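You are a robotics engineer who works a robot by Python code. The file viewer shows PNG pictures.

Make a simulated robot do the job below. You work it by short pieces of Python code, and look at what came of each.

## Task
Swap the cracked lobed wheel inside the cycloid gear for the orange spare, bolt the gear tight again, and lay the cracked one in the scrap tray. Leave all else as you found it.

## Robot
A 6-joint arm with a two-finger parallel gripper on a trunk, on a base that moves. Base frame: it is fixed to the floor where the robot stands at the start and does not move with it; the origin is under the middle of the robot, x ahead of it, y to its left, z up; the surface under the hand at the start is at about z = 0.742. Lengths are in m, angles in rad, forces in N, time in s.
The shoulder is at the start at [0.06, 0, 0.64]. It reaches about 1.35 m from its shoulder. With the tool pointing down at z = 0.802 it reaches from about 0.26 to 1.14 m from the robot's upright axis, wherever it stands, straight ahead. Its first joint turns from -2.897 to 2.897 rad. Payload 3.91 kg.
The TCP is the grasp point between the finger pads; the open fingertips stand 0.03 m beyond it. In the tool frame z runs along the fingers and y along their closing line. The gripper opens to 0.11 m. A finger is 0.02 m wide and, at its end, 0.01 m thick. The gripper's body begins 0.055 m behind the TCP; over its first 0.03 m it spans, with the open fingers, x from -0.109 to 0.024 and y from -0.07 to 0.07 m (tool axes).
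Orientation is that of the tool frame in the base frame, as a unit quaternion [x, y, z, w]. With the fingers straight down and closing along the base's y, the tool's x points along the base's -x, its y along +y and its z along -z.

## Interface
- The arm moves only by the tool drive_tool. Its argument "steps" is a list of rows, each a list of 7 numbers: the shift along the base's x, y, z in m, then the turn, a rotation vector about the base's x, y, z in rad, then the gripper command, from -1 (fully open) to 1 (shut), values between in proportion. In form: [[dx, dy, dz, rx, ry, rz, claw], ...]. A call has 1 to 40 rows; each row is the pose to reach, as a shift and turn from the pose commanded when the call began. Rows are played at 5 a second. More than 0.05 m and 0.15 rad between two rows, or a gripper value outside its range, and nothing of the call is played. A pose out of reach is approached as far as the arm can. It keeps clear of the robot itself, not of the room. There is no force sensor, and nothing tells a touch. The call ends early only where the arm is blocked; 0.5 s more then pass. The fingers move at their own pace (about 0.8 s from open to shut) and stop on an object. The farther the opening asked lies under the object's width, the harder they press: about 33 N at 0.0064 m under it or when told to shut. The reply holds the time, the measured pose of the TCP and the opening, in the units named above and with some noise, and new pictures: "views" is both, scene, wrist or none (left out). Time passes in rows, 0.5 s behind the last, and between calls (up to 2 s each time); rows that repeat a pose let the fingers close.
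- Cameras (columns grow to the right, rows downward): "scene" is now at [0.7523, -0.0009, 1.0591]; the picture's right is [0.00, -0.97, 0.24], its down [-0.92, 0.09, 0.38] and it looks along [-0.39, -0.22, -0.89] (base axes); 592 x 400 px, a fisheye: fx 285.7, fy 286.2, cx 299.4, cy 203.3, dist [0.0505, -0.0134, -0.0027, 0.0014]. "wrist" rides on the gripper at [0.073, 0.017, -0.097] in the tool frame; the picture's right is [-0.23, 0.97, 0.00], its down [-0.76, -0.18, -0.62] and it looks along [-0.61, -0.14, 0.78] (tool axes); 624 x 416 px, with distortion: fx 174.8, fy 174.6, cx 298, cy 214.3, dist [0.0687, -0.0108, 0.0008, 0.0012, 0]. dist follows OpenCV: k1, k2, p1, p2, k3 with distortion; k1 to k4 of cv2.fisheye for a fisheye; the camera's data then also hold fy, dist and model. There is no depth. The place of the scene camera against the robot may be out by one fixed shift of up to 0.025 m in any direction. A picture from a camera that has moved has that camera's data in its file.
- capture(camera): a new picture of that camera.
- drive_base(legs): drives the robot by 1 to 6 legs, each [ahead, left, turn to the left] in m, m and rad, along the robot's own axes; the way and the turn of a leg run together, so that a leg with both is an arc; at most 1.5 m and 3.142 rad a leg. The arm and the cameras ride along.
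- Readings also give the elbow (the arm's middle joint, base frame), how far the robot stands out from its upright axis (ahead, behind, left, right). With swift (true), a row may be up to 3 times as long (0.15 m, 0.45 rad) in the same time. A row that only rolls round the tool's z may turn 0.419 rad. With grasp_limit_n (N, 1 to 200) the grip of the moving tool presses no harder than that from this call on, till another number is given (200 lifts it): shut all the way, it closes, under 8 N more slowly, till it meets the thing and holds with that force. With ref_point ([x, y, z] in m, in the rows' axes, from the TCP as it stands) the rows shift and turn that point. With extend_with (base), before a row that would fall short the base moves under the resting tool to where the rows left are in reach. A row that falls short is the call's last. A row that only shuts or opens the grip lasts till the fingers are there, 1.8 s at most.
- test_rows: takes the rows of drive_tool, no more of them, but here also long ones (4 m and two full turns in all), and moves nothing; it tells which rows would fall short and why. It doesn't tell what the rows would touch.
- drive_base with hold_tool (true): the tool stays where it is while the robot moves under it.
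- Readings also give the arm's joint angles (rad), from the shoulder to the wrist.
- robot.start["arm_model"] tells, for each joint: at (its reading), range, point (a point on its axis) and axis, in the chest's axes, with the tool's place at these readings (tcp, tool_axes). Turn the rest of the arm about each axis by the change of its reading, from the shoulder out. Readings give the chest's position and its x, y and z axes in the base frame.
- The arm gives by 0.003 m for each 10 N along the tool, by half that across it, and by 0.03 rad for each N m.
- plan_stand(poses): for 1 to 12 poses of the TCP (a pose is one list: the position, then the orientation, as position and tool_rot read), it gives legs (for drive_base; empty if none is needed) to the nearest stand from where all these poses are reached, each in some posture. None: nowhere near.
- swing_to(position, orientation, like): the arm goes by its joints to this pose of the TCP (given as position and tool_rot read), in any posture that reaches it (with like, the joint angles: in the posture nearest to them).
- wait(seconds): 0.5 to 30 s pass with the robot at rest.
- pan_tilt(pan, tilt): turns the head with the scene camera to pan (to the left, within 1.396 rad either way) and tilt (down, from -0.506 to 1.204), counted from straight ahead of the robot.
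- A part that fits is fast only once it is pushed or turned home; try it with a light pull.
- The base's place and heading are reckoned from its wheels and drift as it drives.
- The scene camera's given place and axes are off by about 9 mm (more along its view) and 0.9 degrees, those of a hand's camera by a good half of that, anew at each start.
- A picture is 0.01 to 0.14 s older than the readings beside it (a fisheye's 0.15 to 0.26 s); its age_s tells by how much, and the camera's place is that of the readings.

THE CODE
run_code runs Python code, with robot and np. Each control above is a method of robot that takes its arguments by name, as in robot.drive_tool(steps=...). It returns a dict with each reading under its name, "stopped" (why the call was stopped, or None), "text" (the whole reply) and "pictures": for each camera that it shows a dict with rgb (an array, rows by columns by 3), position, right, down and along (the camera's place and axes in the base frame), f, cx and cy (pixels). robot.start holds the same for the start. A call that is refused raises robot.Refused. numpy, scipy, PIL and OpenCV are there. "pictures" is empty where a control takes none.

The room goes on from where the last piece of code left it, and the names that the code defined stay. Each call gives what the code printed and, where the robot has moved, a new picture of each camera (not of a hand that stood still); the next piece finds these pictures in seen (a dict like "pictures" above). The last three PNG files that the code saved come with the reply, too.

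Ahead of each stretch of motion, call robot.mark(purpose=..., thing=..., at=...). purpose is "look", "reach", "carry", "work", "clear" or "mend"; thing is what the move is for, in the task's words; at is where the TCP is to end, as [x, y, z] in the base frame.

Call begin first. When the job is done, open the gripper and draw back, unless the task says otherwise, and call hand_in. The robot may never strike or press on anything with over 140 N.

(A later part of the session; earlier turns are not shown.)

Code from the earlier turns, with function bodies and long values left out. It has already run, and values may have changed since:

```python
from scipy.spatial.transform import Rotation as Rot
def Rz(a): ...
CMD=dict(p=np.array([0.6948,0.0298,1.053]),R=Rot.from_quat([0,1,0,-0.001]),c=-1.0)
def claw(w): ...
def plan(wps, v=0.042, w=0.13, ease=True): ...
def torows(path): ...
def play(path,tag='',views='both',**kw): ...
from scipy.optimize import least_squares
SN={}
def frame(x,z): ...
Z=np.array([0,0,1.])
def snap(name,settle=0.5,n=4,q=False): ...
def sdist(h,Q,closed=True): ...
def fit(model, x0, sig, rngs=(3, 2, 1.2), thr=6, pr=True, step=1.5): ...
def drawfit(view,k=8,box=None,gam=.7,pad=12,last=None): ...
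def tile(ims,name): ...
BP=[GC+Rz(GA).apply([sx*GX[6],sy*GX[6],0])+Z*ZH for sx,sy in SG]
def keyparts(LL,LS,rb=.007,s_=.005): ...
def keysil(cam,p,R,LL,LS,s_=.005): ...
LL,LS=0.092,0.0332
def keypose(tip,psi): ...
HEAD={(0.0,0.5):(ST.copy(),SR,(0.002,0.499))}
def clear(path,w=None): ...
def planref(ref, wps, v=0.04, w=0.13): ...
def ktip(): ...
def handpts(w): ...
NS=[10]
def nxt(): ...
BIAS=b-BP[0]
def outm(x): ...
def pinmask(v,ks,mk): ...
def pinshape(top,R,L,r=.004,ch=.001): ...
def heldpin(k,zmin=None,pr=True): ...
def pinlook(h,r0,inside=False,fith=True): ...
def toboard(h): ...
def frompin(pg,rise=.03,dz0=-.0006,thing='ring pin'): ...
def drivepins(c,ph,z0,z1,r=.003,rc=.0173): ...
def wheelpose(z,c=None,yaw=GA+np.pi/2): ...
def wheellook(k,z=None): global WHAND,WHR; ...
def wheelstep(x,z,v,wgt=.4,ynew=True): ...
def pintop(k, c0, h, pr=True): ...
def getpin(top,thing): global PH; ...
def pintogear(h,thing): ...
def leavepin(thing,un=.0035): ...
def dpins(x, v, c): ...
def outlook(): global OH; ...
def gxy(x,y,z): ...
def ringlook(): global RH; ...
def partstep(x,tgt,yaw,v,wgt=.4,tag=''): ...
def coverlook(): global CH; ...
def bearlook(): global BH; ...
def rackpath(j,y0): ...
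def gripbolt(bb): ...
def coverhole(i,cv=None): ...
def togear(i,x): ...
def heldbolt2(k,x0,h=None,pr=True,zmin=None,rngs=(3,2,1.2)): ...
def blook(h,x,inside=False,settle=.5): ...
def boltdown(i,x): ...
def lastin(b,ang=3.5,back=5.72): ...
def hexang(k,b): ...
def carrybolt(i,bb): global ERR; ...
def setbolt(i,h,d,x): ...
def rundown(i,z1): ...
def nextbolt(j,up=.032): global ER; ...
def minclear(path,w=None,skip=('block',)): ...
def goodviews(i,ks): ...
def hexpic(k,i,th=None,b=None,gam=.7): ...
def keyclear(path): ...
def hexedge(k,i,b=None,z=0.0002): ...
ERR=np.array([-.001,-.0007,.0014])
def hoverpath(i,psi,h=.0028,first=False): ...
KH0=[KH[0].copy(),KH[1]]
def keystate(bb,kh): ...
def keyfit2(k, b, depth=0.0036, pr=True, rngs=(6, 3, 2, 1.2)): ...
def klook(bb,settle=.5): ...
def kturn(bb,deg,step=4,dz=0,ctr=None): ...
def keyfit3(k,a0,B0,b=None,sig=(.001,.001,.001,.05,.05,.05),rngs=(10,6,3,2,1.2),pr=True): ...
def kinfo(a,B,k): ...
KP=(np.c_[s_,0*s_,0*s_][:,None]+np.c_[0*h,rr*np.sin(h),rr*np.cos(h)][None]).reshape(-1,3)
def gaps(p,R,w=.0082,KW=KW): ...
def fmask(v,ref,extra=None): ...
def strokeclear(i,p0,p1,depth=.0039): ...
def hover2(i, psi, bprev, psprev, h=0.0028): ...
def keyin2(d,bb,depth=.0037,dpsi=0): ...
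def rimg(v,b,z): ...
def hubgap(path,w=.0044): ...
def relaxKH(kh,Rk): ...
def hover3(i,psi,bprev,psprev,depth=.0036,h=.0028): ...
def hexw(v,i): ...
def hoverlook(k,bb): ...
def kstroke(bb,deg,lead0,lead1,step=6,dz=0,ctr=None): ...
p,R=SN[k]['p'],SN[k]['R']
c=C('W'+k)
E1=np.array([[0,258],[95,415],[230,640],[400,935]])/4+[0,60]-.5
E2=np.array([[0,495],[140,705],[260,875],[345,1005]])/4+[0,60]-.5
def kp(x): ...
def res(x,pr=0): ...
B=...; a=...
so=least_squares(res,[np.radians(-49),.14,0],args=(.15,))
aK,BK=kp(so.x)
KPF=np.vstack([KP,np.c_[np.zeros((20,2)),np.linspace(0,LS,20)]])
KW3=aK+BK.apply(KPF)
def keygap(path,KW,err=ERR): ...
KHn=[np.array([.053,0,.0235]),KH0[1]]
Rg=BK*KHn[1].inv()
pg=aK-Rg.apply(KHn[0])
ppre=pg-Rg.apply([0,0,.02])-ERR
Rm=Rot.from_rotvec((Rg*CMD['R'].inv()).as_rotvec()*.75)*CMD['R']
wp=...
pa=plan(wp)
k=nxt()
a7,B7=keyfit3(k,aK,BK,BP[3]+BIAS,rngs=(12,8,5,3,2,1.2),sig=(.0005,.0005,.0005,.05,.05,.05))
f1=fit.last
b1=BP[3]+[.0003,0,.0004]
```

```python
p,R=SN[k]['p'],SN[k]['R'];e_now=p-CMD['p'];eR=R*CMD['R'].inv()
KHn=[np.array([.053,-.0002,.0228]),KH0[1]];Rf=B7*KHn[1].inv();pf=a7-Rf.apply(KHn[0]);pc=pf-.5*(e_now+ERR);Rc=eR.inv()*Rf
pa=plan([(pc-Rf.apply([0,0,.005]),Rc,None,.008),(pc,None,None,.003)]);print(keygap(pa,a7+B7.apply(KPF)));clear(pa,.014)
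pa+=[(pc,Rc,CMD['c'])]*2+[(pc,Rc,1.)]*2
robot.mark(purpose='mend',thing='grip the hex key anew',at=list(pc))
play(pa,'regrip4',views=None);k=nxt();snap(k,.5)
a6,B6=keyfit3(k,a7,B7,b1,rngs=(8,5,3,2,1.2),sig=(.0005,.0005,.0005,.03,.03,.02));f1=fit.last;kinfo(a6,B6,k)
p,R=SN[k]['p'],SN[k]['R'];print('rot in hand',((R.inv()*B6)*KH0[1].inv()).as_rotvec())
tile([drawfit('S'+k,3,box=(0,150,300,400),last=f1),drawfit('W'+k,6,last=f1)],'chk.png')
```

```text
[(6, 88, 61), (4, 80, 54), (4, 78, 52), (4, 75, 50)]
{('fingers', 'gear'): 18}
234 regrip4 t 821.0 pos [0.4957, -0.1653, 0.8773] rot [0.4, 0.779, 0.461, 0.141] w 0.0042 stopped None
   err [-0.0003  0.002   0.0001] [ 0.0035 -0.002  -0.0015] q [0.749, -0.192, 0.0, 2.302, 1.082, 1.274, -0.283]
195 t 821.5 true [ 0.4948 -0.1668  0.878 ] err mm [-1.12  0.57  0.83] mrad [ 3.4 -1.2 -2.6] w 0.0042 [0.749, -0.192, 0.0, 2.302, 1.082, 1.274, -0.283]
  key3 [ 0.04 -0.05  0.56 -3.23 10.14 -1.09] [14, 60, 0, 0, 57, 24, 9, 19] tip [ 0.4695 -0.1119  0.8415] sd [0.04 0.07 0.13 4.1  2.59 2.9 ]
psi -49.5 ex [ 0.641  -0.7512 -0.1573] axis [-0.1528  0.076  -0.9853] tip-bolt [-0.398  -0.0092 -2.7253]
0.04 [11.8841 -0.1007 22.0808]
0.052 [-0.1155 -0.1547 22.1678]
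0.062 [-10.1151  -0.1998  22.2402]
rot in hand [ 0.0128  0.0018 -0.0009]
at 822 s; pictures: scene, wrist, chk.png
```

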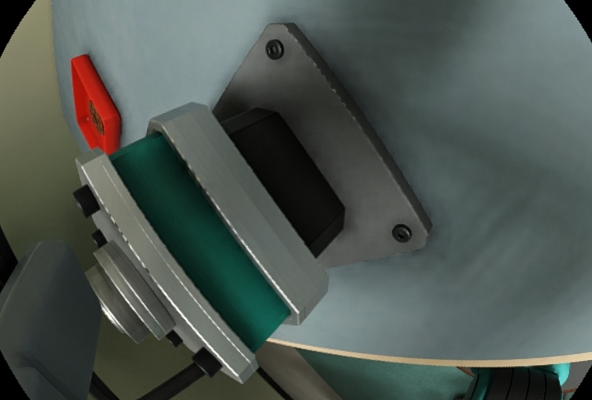

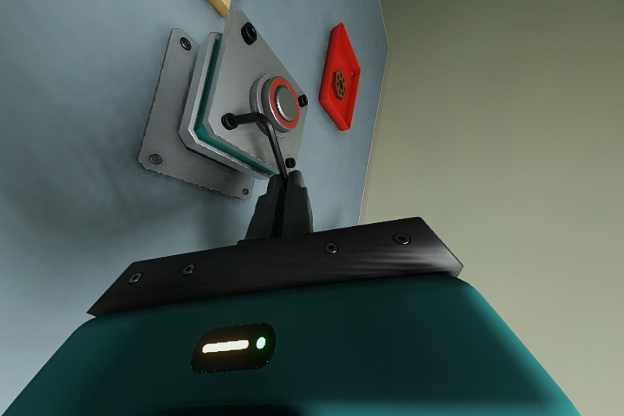

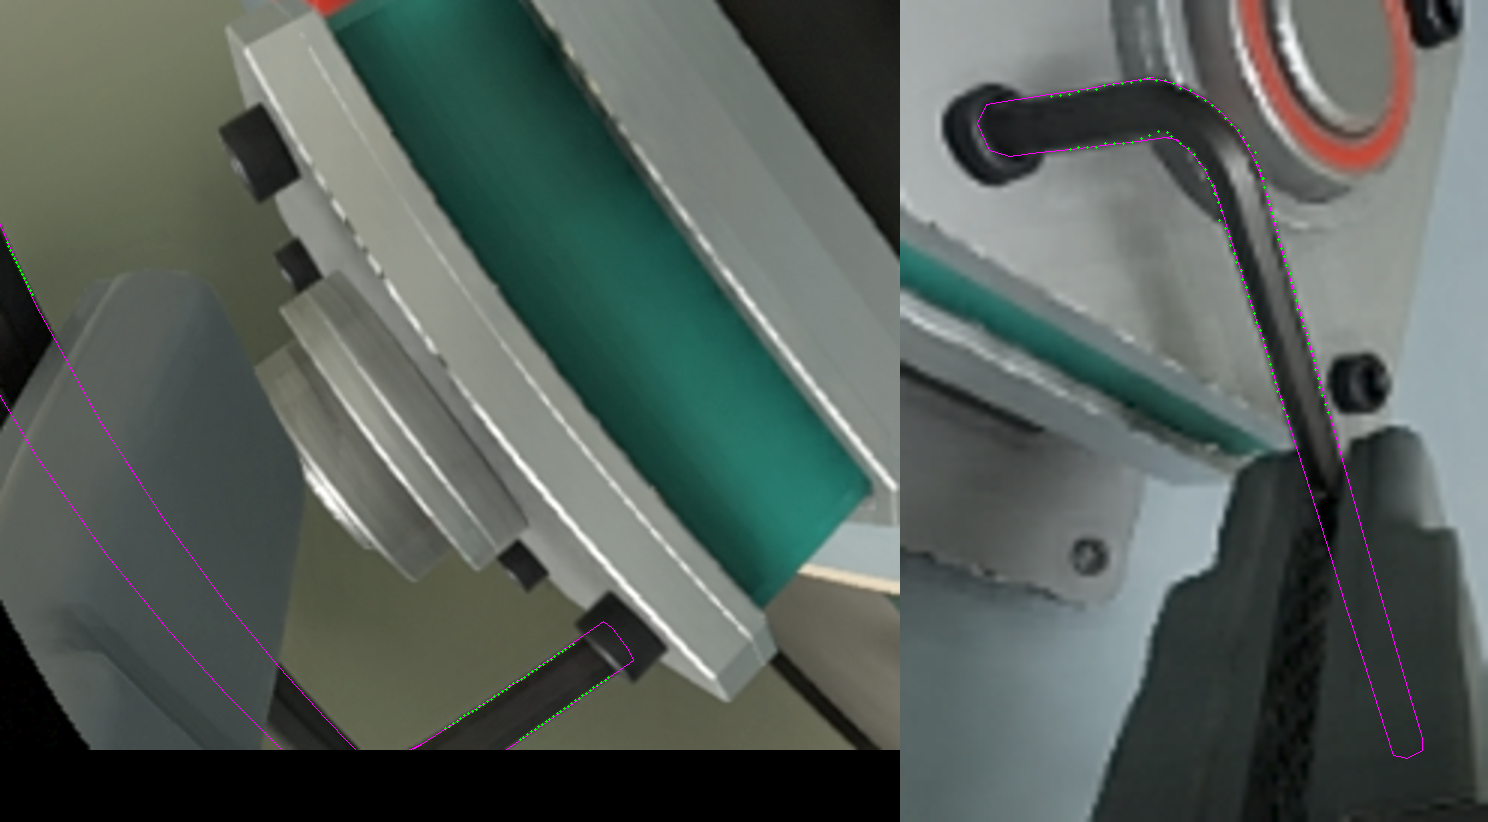

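```python
KH=[R.inv().apply(a6-p),R.inv()*B6]
for v in('W189','W190','W194','W195','S189'): hexw(v,2)
tile([rimg(v,BP[2],0) for v in('W189','W190','W194','W195')],'chk2.png')
ERRL=np.array([-.001,-.0001,.0013])
def kpath(bb,ps0,ps1,lead0,lead1,depth=.0038,step=6):
    n=max(1,int(np.ceil(abs(ps1-ps0)/step)));out=[]
    for i in range(1,n+1):
        a=np.radians(ps0+(ps1-ps0)*i/n);pp,RR=keypose(bb-ERRL-Z*depth,a);out.append((pp+np.array([np.sin(a),-np.cos(a),0])*(lead0+(lead1-lead0)*i/n),RR,1.))
    return out
p0,R0_=keypose(b1-ERRL-Z*.0032,np.radians(-49.5));pa=planref(ktip(),[(b1-ERRL-Z*.0032,R0_,None,.003,.06),(b1-ERRL-Z*.0038,None,None)])
pa+=kpath(b1,-49.5,-56,0,.002,step=3.3)+kpath(b1,-56,-75.5,.002,.0045,step=5);clear(pa,.005);print(len(pa),robot.test_rows(steps=torows(pa))['text'][:80])
robot.mark(purpose='work',thing='tighten the bolt with the hex key',at=list(pa[-1][0]))
play(pa,'stroke',views=None);kh,ps=klook(b1);print('rot in hand',((kh[1]*KH[1].inv()).as_rotvec()*1e3).round(1))
```

```text
W189 2 35.8 strength 0.33
W190 2 40.9 strength 0.26
W194 2 52.6 strength 0.12
W195 2 37.7 strength 0.04
S189 2 46.1 strength 0.44
{('fingers', 'gear'): 21}
10 every row is in reach
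235 stroke t 824.1 pos [0.4654, -0.166, 0.8842] rot [0.524, 0.681, 0.398, 0.321] w 0.0042 stopped None
   err [0.0046 0.0018 0.001 ] [-0.0105 -0.0102 -0.0016] q [0.744, -0.412, 0.0, 2.477, 1.321, 0.855, -0.269]
196 t 824.6 true [ 0.4646 -0.1668  0.8846] err mm [3.86 1.01 1.38] mrad [ -7.8 -11.1  -2.2] w 0.0042 [0.744, -0.414, 0.0, 2.477, 1.321, 0.855, -0.267]
  key2 [-0.48 -0.23  0.33  3.09 -7.31 42.19] [54, 77, 0, 3, 58, 24, 11, 19] tip-bolt [-0.48 -0.23 -3.75]
  >> cmd psi -75.5 key psi -72.5 lag 3.0 | tcp lag tang 5.15 rad -0.17 z -0.02 mm | yaw lag -2.2 mrad | grip pt [ 0.12  0.29 23.52] tilt tang 8 rad 0 mrad
rot in hand [  0.3  54.1 -16.6]
at 825 s; pictures: scene, wrist, chk2.png, k196.png
```

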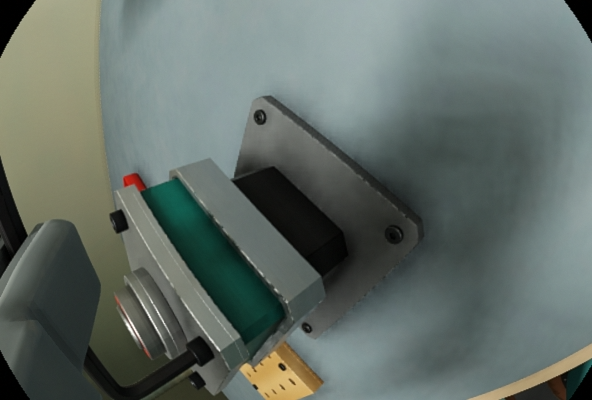

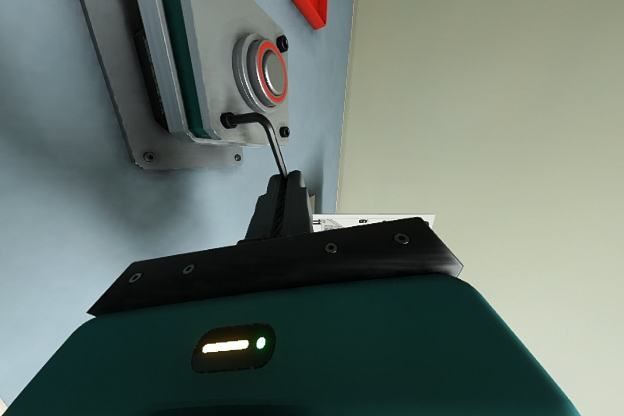

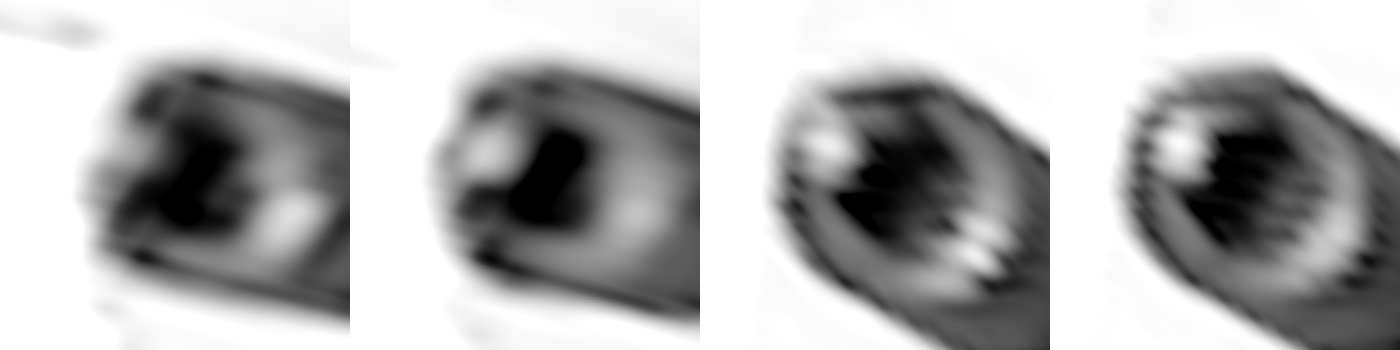

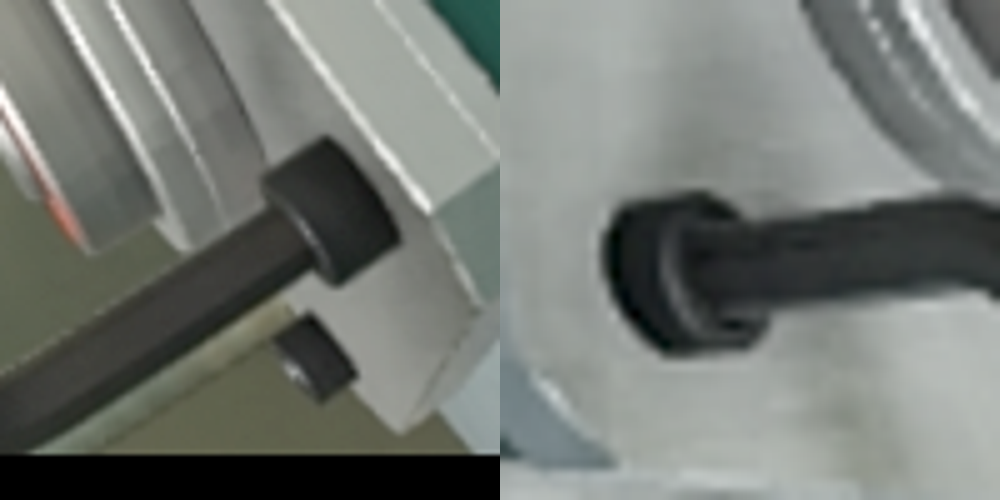

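```python
KHpre=KH;KH=relaxKH(kh,Rot.from_rotvec([0,.012,0])*KHpre[1])
def unload(bb,psi,depth=.0036):
    p0,R0_=keypose(bb-ERRL-Z*depth,np.radians(psi));pa=plan([(p0,R0_,None,.004,.06)]);print(np.round(torows(pa)[-1],4),hubgap([(q[0]+ERRL,q[1],1) for q in pa]))
    robot.mark(purpose='work',thing='ease the hex key back in the socket',at=list(p0));play(pa,'unload',views=None)
    kh,ps=klook(bb);k=str(NS[0]);print('rot in hand',((kh[1]*KH[1].inv()).as_rotvec()*1e3).round(1),'err-ERRL',((SN[k]['p']-CMD['p']-ERRL)*1e3).round(2));return kh,ps
kh,ps=unload(b1,-64.3)
```

```text
[ 0.0139  0.0005  0.0007 -0.0054 -0.002   0.185   1.    ] 49.1
236 unload t 825.8 pos [0.473, -0.1664, 0.8863] rot [0.463, 0.727, 0.423, 0.28] w 0.0042 stopped None
   err [-0.0017  0.0009  0.0024] [-0.003   0.0013 -0.0064] q [0.768, -0.344, 0.0, 2.426, 1.258, 1.019, -0.34]
197 t 826.3 true [ 0.4729 -0.1666  0.8859] err mm [-1.78  0.66  1.96] mrad [-2.2  0.1 -5.3] w 0.0042 [0.768, -0.342, 0.0, 2.424, 1.258, 1.021, -0.342]
  key2 [ -0.26  -0.18  -0.77 -28.2   13.91  -9.6 ] [39, 68, 0, 4, 55, 22, 10, 19] tip-bolt [-0.26 -0.18 -3.82]
  >> cmd psi -64.3 key psi -65.3 lag -1.0 | tcp lag tang -0.14 rad -1.55 z 0.56 mm | yaw lag -5.3 mrad | grip pt [-0.17  0.13 23.52] tilt tang -25 rad 0 mrad
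rot in hand [ 23.5 -18.8 -10.1] err-ERRL [-0.78  0.76  0.66]
at 826 s; pictures: scene, wrist, k197.png
```

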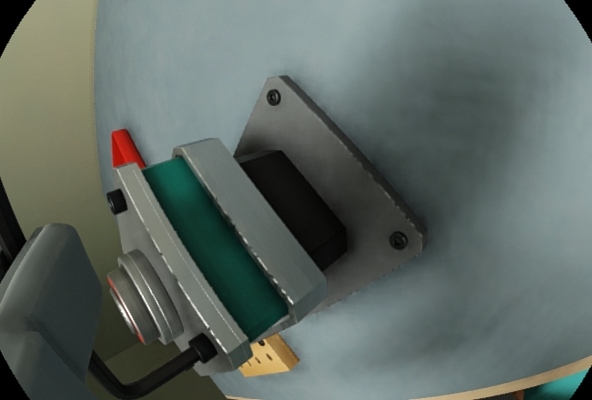

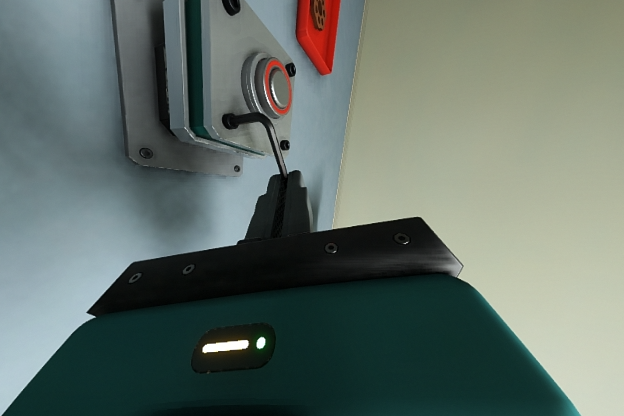

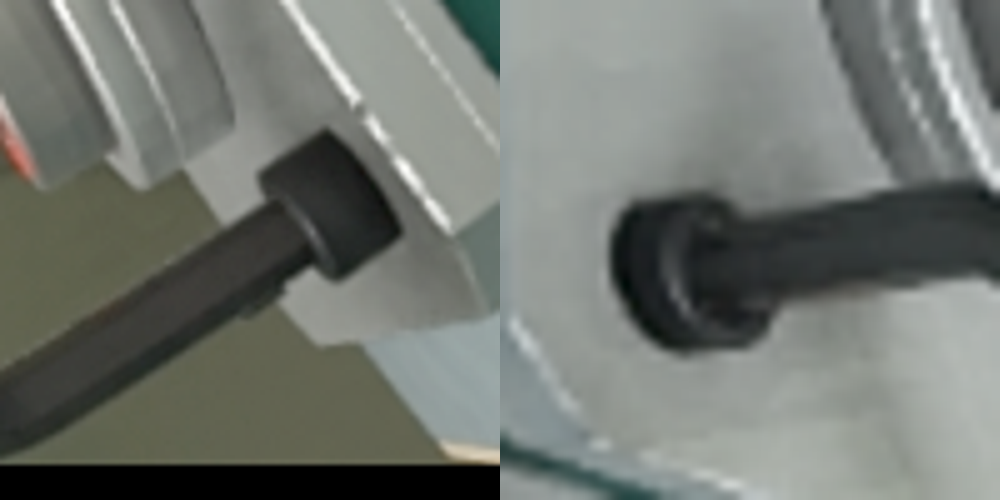

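```python
def liftout(bb,dz=.007,sh=(0,0,0)):
    pa=plan([(CMD['p']+Z*dz+sh,None,None,.0025)]);robot.mark(purpose='clear',thing='hex key out of the bolt',at=list(pa[-1][0]));play(pa,'lift',views=None)
    k=nxt();snap(k,.5);return hoverlook(k,bb)
d,kh,bx=liftout(b1,sh=np.array([-.0003,.0004,0]))
k=str(NS[0]);tile([rimg('W'+k,bx,0),rimg('S'+k,bx,0)],'chk2.png')
```

```text
237 lift t 827.8 pos [0.4721, -0.1657, 0.8918] rot [0.463, 0.726, 0.424, 0.28] w 0.0042 stopped None
   err [-0.0023  0.0012  0.0009] [-0.0007 -0.0002 -0.0067] q [0.766, -0.349, 0.0, 2.419, 1.255, 1.025, -0.326]
198 t 828.3 true [ 0.4729 -0.1663  0.8913] err mm [-1.55  0.58  0.4 ] mrad [ 0.2 -1.  -6.3] w 0.0042 [0.768, -0.347, 0.0, 2.419, 1.255, 1.025, -0.328]
  key3 [  0.53  -0.49  -0.3  -11.59   3.04 -14.54] [38, 101, 0, 3, 52, 32, 10, 19] tip [ 0.47   -0.1113  0.8464] sd [0.04 0.05 0.04 1.29 2.34 2.69]
bolt shift [-0.4  -0.35 -0.08] sd [0.03 0.05 0.03] [89, 37]
tip-bolt [0.47 0.97 2.29] psi -65.5 axis [-0.0021 -0.0114 -0.9999] grip [-1.24  0.04 23.29] rot in hand [20.6 -3.3 -2. ]
at 828 s; pictures: scene, wrist, chk.png, chk2.png
```

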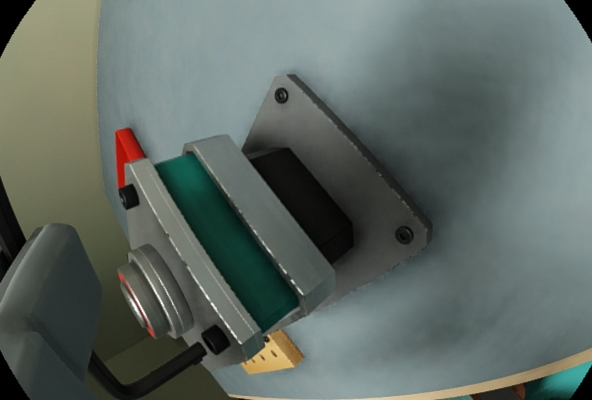

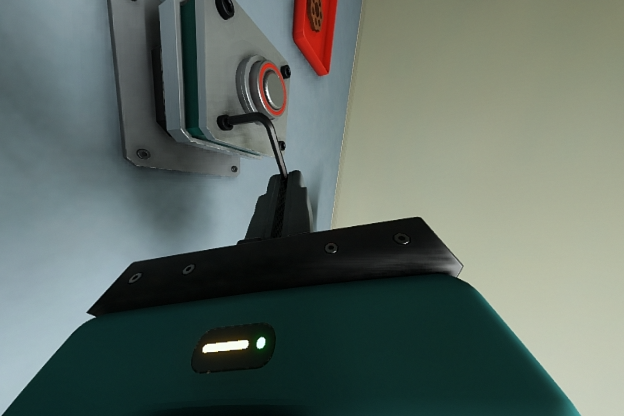

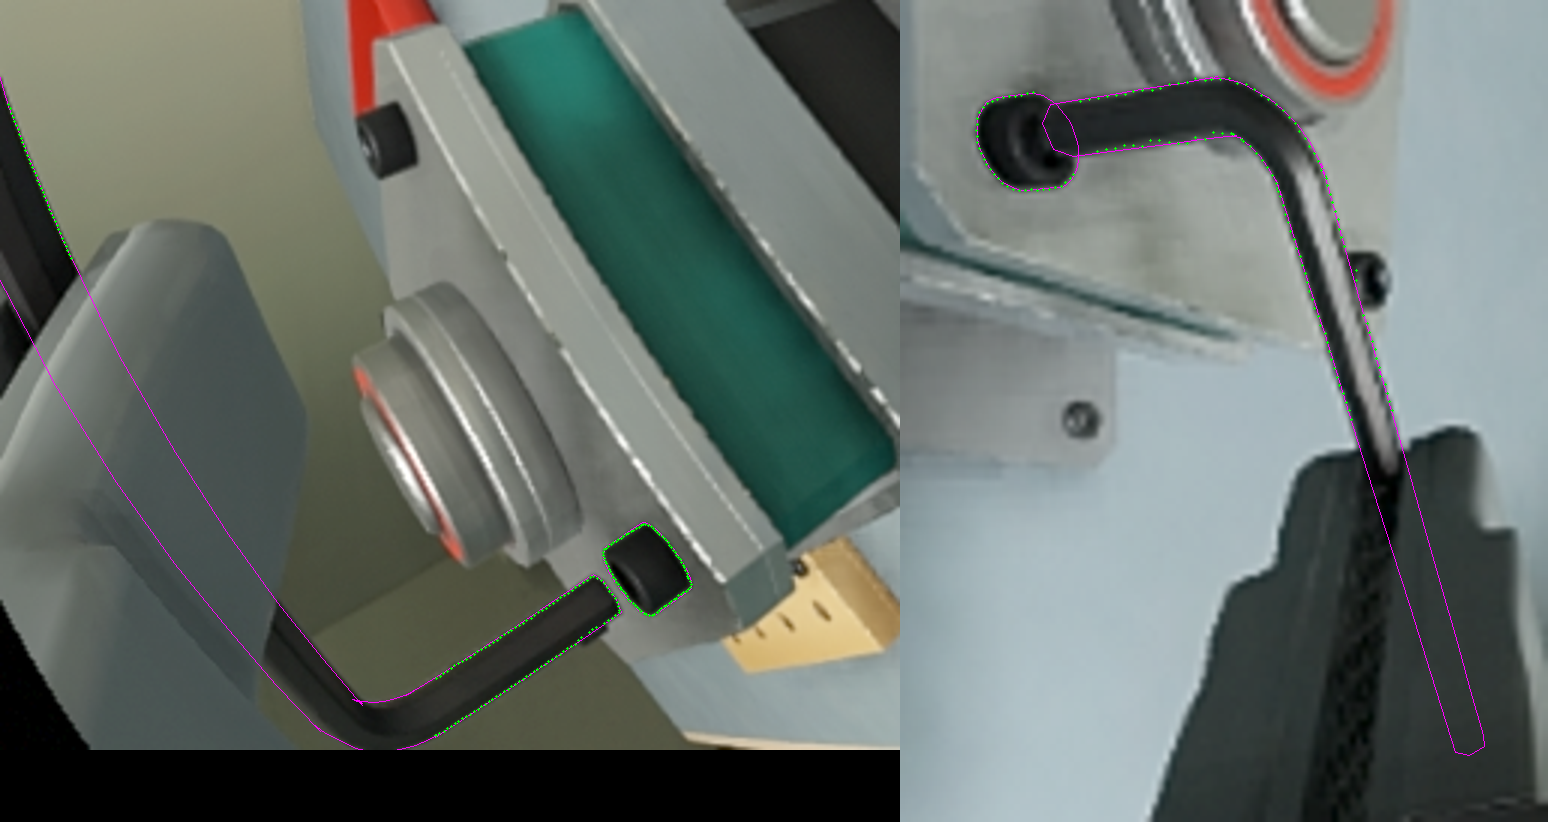

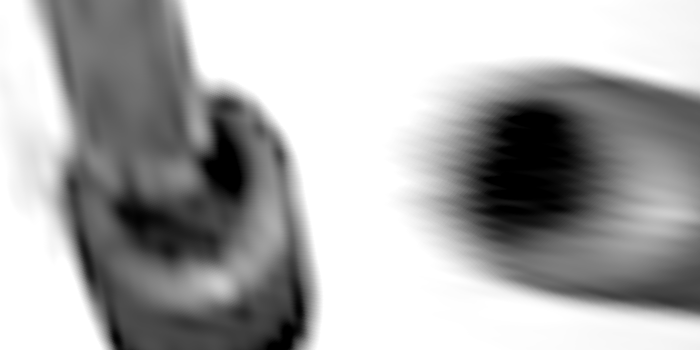

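```python
KH=kh;hexw('W193',1);hexw('W193',0)
def hover4(i,psi,h=.0028):
    bb=BP[i]+BIAS;p1,R1=keypose(bb,np.radians(psi));cur=CMD['p']+CMD['R'].apply(ktip());dirn=(bb-cur)*[1,1,0];dirn/=np.linalg.norm(dirn)
    pa=planref(ktip(),[(np.r_[cur[:2],bb[2]+.012],None,None,.011),(np.r_[cur[:2],bb[2]+.023]+dirn*.006,None,None,.014),(bb-ERRL+Z*.024-dirn*.004,R1,None,.025,.125),(bb-ERRL+Z*.009,None,None,.013),(bb-ERRL+Z*h,None,None,.004)])
    clear(pa,.005);keyclear(pa[1:-3]);print('hubgap',hubgap([(p+ERRL,R,c) for p,R,c in pa]),len(pa),robot.test_rows(steps=torows(pa))['text'][:100]);return pa,bb
pa,bb=hover4(1,-28.3)
robot.mark(purpose='carry',thing='hex key to the next bolt',at=list(pa[-1][0]))
play(pa,'to b1',views=None);k=nxt();snap(k,.8);d,kh,b1=hoverlook(k,bb)
```

```text
W193 1 9.4 strength 0.12
W193 0 42.2 strength 0.21
{('body', 'gear'): 30}
key {'gear': 21, 'hub': 9, 'pins': 29, 'b1': 16, 'b3': 23}
hubgap 39.7 12 every row is in reach
238 to b1 t 831.2 pos [0.5822, -0.1, 0.8916] rot [0.209, 0.833, 0.497, 0.126] w 0.0042 stopped None
   err [-0.0017  0.      0.0016] [0.0031 0.0004 0.0012] q [0.538, -0.056, 0.0, 2.171, 1.121, 1.356, -0.51]
199 t 832.0 true [ 0.5818 -0.101   0.8916] err mm [-2.12 -0.96  1.66] mrad [4.7 1.5 1. ] w 0.0042 [0.539, -0.056, 0.0, 2.171, 1.121, 1.356, -0.51]
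  key3 [ 0.05  0.16  0.03  6.22 -3.16  2.53] [23, 71, 0, 0, 57, 31, 10, 19] tip [ 0.5459 -0.0581  0.8476] sd [0.02 0.05 0.03 2.34 1.57 2.83]
bolt shift [ 0.18  0.04 -0.01] sd [0.03 0.05 0.03] [91, 36]
tip-bolt [-1.36 -0.56  3.46] psi -28.1 axis [ 0.0016  0.0109 -0.9999] grip [-1.22  0.1  23.34] rot in hand [13.6 -1.1 -3. ]
at 832 s; pictures: scene, wrist, chk.png
```

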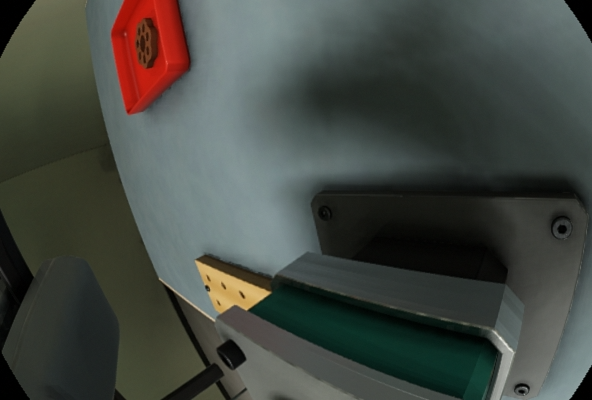

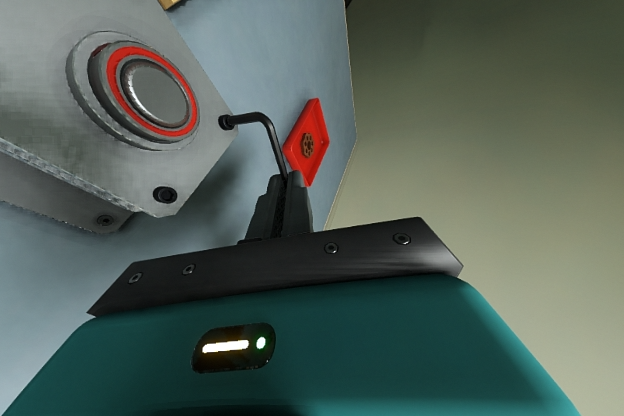

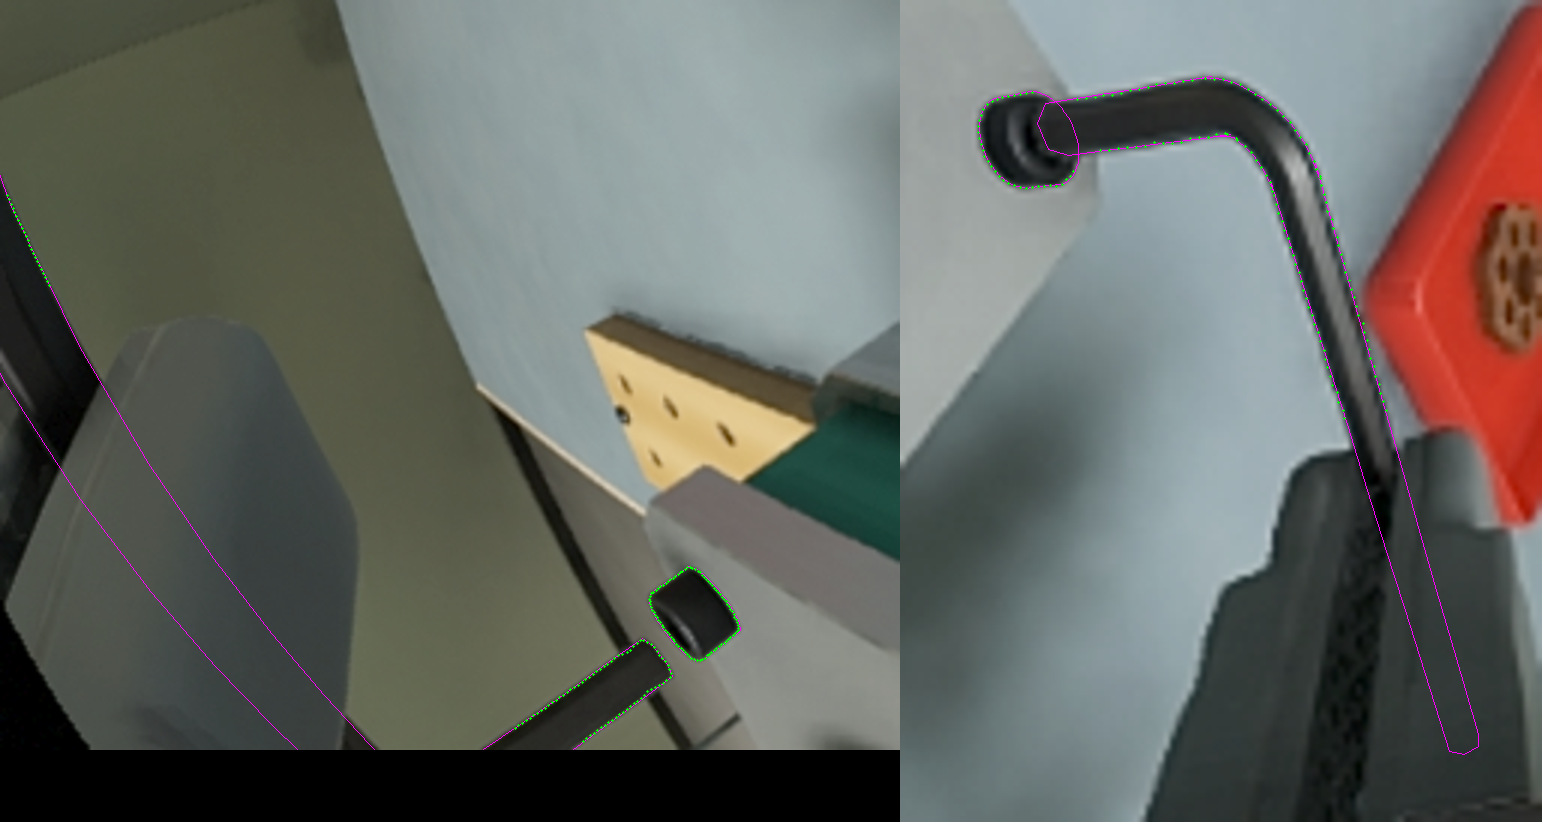

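```python
KH=kh;ERR=np.array([-.0012,0,.0014]);kh,ps=keyin2(d,b1,dpsi=-.2)
k=str(NS[0]);print('rigid',((SN[k]['p']+SN[k]['R'].apply(ktip())-b1)*1e3).round(2))
```

```text
239 insert t 833.3 pos [0.5825, -0.101, 0.8848] rot [0.211, 0.832, 0.497, 0.128] w 0.0042 stopped None
   err [-0.0021 -0.001   0.0019] [ 0.0038 -0.0012 -0.001 ] q [0.536, -0.052, 0.0, 2.18, 1.127, 1.342, -0.522]
200 t 833.8 true [ 0.5832 -0.1005  0.8848] err mm [-1.4  -0.5   1.83] mrad [ 5.8  1.3 -1.4] w 0.0042 [0.538, -0.051, 0.0, 2.18, 1.127, 1.346, -0.52]
  key2 [ 0.14  0.28  0.43 20.45  2.92  2.21] [24, 42, 0, 0, 58, 25, 10, 19] tip-bolt [ 0.14  0.28 -2.93]
  >> cmd psi -28.4 key psi -28.4 lag -0.1 | tcp lag tang -0.53 rad 0.06 z 0.43 mm | yaw lag -1.4 mrad | grip pt [-0.2   0.04 23.24] tilt tang 17 rad 0 mrad
rigid [ 0.38  0.11 -3.36]
at 834 s; pictures: scene, wrist, k200.png
```

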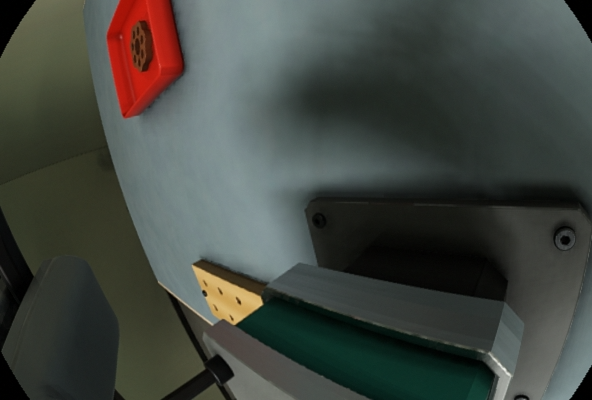

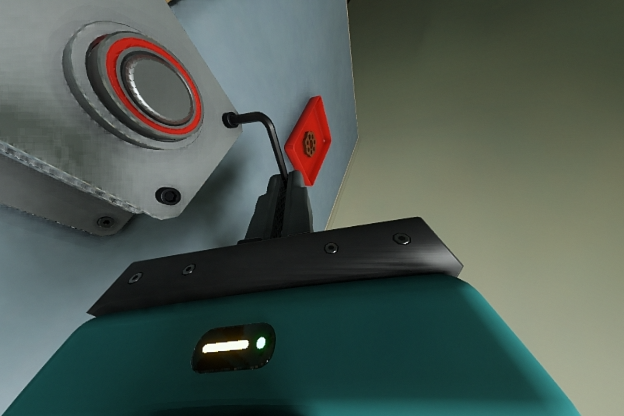

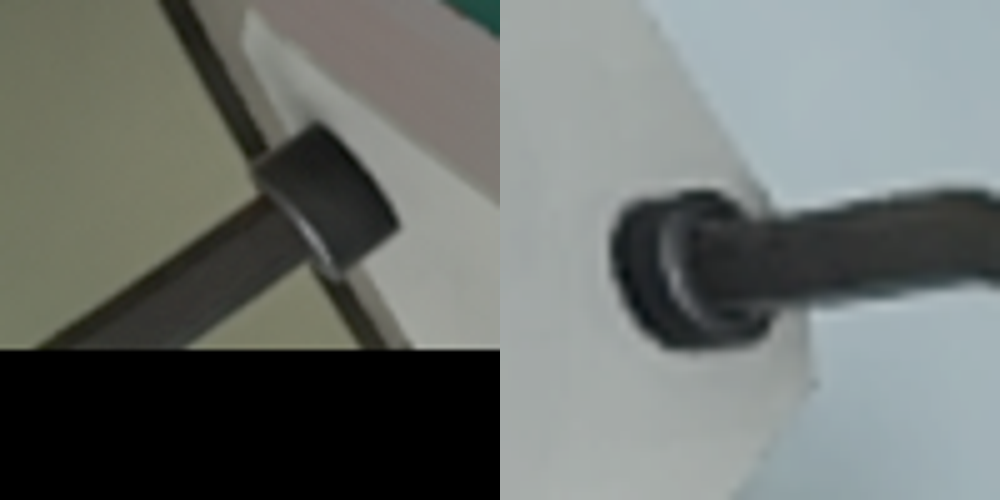

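```python
ERRL=np.array([-.0012,-.0003,.0015])
pa=kpath(b1,-28.4,-28.5,0,0,depth=.0039)+kpath(b1,-28.5,-36,0,.0015,step=4,depth=.0039)+kpath(b1,-36,-97,.0015,.0045,step=6,depth=.0038);clear(pa,.005)
r=robot.test_rows(steps=torows(pa));print(len(pa),r['text'][:300],[float(hubgap([(q[0]+ERRL,q[1],1)])) for q in pa])
```

```text
{('fingers', 'gear'): 19, ('fingers', 'hub'): 1, ('fingers', 'pins'): 27, ('fingers', 'b0'): 14, ('body', 'gear'): 12, ('body', 'hub'): 20, ('body', 'pins'): 22, ('body', 'b3'): 8}
14 every row is in reach [45.5, 42.8, 40.1, 36.2, 32.2, 28.1, 24.2, 20.1, 16.2, 12.8, 9.2, 6.4, 3.8, 3.0]
at 834 s; pictures: scene, wrist
```

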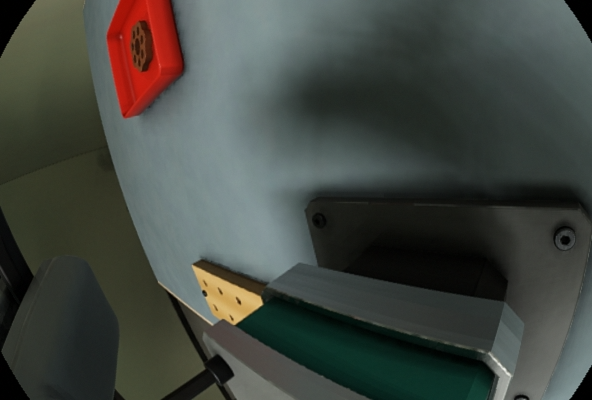

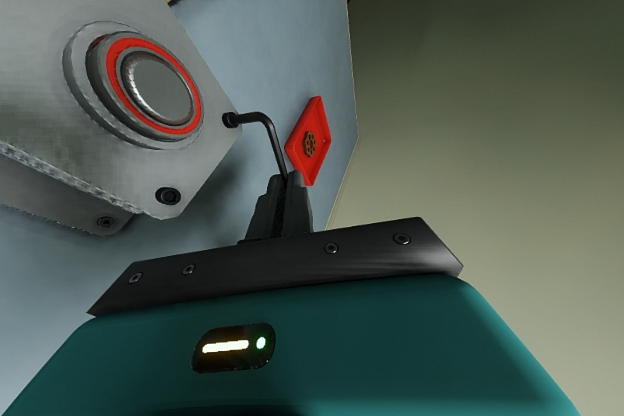

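```python
robot.mark(purpose='work',thing='tighten the bolt with the hex key',at=list(pa[-1][0]))
play(pa,'stroke',views=None);kh,ps=klook(b1);print('rot in hand',((kh[1]*KH[1].inv()).as_rotvec()*1e3).round(1))
k=str(NS[0]);tile([drawfit('S'+k,3,box=(0,150,300,400),last=klook.kf),drawfit('W'+k,6,last=klook.kf)],'chk.png')
for i in(2,3):
    for v in 'SW': hexw(v+k,i)
tile([rimg(v+k,BP[i],0) for i in(2,3) for v in 'SW'],'chk2.png')
```

```text
240 stroke t 837.2 pos [0.52, -0.1049, 0.8854] rot [0.643, 0.57, 0.333, 0.388] w 0.0042 stopped None
   err [0.0026 0.0006 0.0021] [-0.0107 -0.0052 -0.0036] q [0.281, -0.452, 0.0, 2.498, 1.382, 0.129, 0.105]
201 t 837.7 true [ 0.5194 -0.1064  0.8855] err mm [ 2.07 -0.96  2.28] mrad [-12.6  -6.7  -5.3] w 0.0042 [0.281, -0.452, 0.0, 2.498, 1.381, 0.127, 0.105]
  key2 [ -0.63  -0.07  -0.15  -2.69 -16.29  54.93] [84, 38, 2, 8, 59, 23, 10, 19] tip-bolt [-0.63 -0.07 -3.6 ]
  >> cmd psi -97.0 key psi -95.0 lag 2.0 | tcp lag tang 3.34 rad 0.67 z 0.88 mm | yaw lag -5.3 mrad | grip pt [ 0.2   0.28 25.17] tilt tang 16 rad -0 mrad
rot in hand [-8.7 39.9 -9. ]
S201 2 nan strength nan
W201 2 35.6 strength 0.22
S201 3 44.0 strength 0.26
W201 3 7.1 strength 0.19
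at 838 s; pictures: scene, wrist, k201.png, chk.png, chk2.png
```

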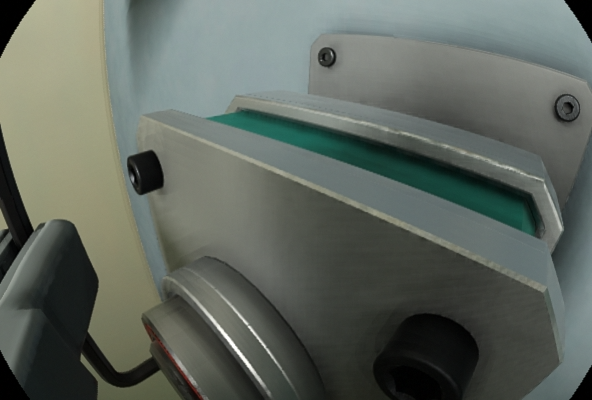

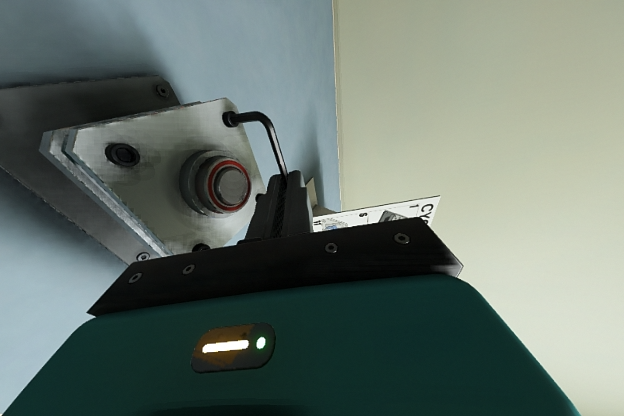

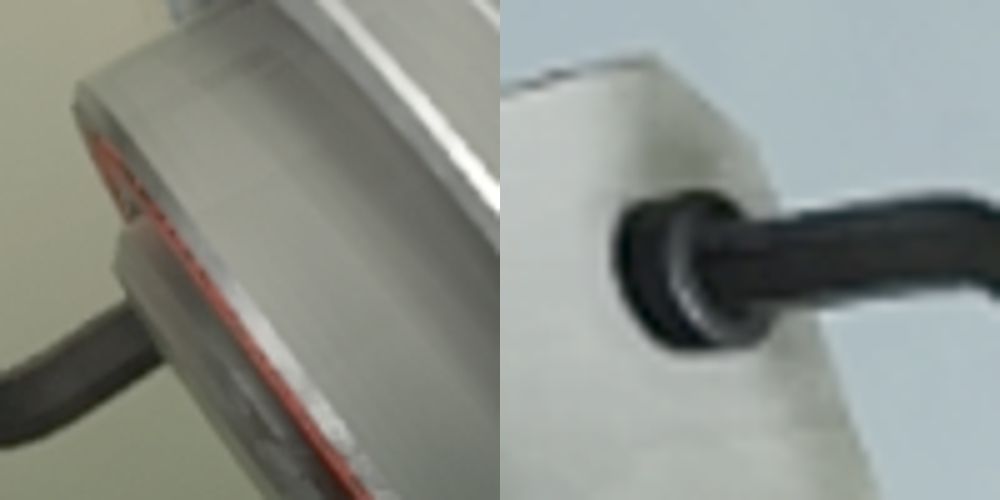

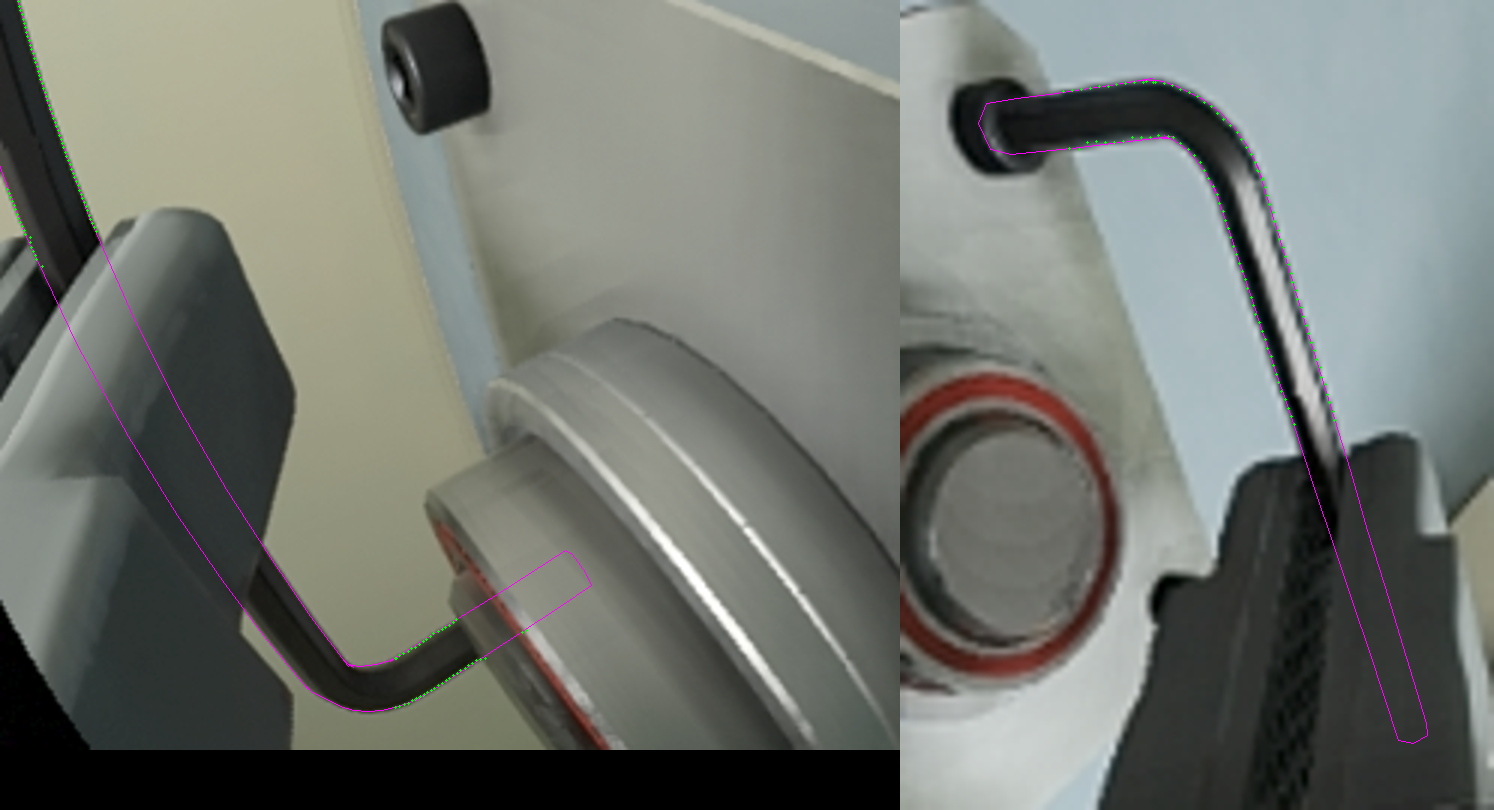

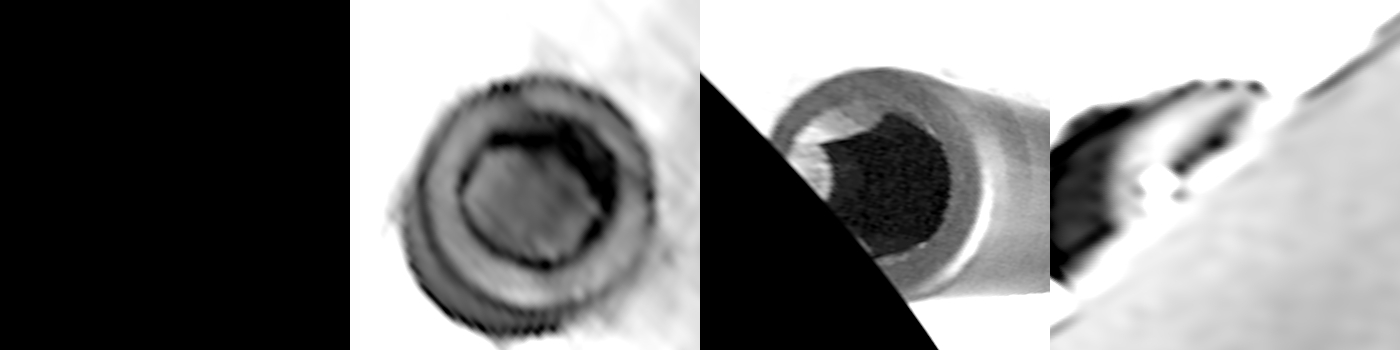

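```python
KHpre=KH;KH=relaxKH(kh,Rot.from_rotvec([0,.005,0])*KHpre[1]);ERR=ERRL.copy()
kh,ps=unload(b1,-87.3)
```

```text
[ 0.0115 -0.0047  0.0012 -0.0024  0.0001  0.1649  1.    ] 4.0
241 unload t 839.2 pos [0.5254, -0.1093, 0.8859] rot [0.597, 0.623, 0.362, 0.354] w 0.0042 stopped None
   err [-0.0035  0.0009  0.0014] [-0.0025  0.0056 -0.0026] q [0.386, -0.415, 0.0, 2.471, 1.415, 0.367, -0.052]
202 t 839.7 true [ 0.5264 -0.1103  0.8867] err mm [-2.41 -0.13  2.22] mrad [ 0.6  2.5 -3.1] w 0.0042 [0.384, -0.415, 0.0, 2.471, 1.412, 0.368, -0.051]
  key2 [ -0.22  -0.09  -0.25  -6.26 -11.59  18.49] [68, 50, 1, 7, 60, 24, 10, 18] tip-bolt [-0.22 -0.09 -3.16]
  >> cmd psi -87.3 key psi -87.6 lag -0.3 | tcp lag tang -1.20 rad -0.22 z 0.72 mm | yaw lag -3.1 mrad | grip pt [ 0.17  0.29 25.46] tilt tang 11 rad -0 mrad
rot in hand [-13.9  -5.5  -5.2] err-ERRL [-1.21  0.17  0.72]
at 840 s; pictures: scene, wrist, k202.png
```

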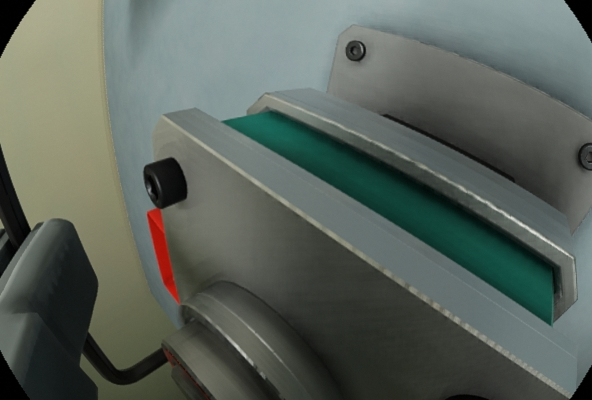

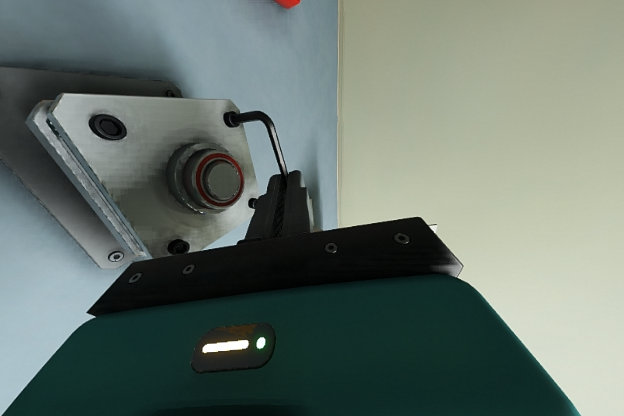

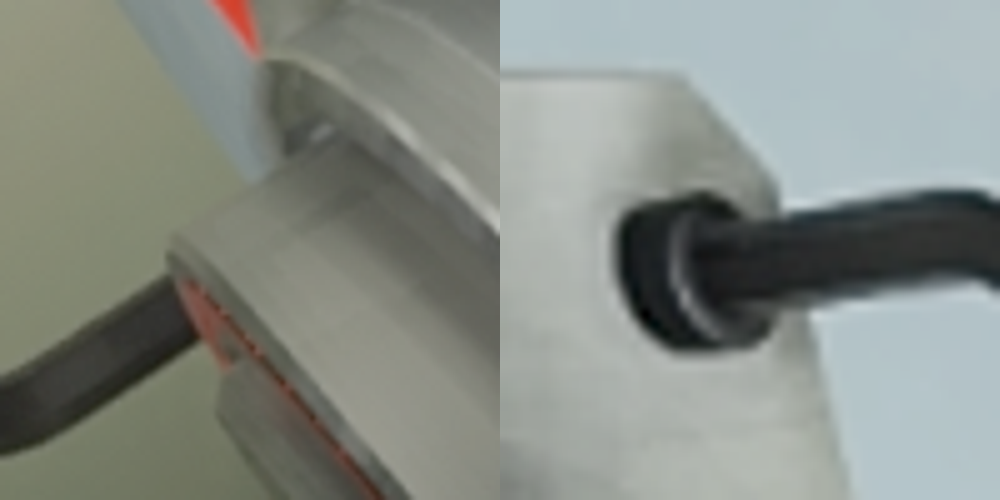

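```python
KH=kh;d,kh,bx=liftout(b1,sh=np.array([-.0004,0,0]))
```

```text
242 lift t 840.6 pos [0.5274, -0.1106, 0.8938] rot [0.597, 0.621, 0.363, 0.355] w 0.0042 stopped None
   err [-0.0011 -0.0004  0.0023] [-0.001   0.0017 -0.005 ] q [0.382, -0.421, 0.0, 2.461, 1.377, 0.368, -0.012]
203 t 841.1 true [ 0.5272 -0.1104  0.8935] err mm [-1.28 -0.26  2.05] mrad [ 0.4  1.2 -4.5] w 0.0042 [0.384, -0.421, 0.0, 2.461, 1.379, 0.368, -0.01]
  key3 [-0.86  0.03  0.06  0.38 21.25  2.57] [68, 87, 1, 8, 60, 30, 10, 18] tip [ 0.547  -0.0577  0.8479] sd [0.06 0.04 0.07 1.26 2.58 2.39]
bolt shift [-0.39 -0.14 -0.05] sd [0.05 0.04 0.09] [15, 38]
tip-bolt [ 0.16 -0.1   3.8 ] psi -87.5 axis [-0.0083 -0.0059 -0.9999] grip [-0.8   0.27 25.45] rot in hand [20.9  1.4 -8.6]
at 841 s; pictures: scene, wrist, chk.png
```

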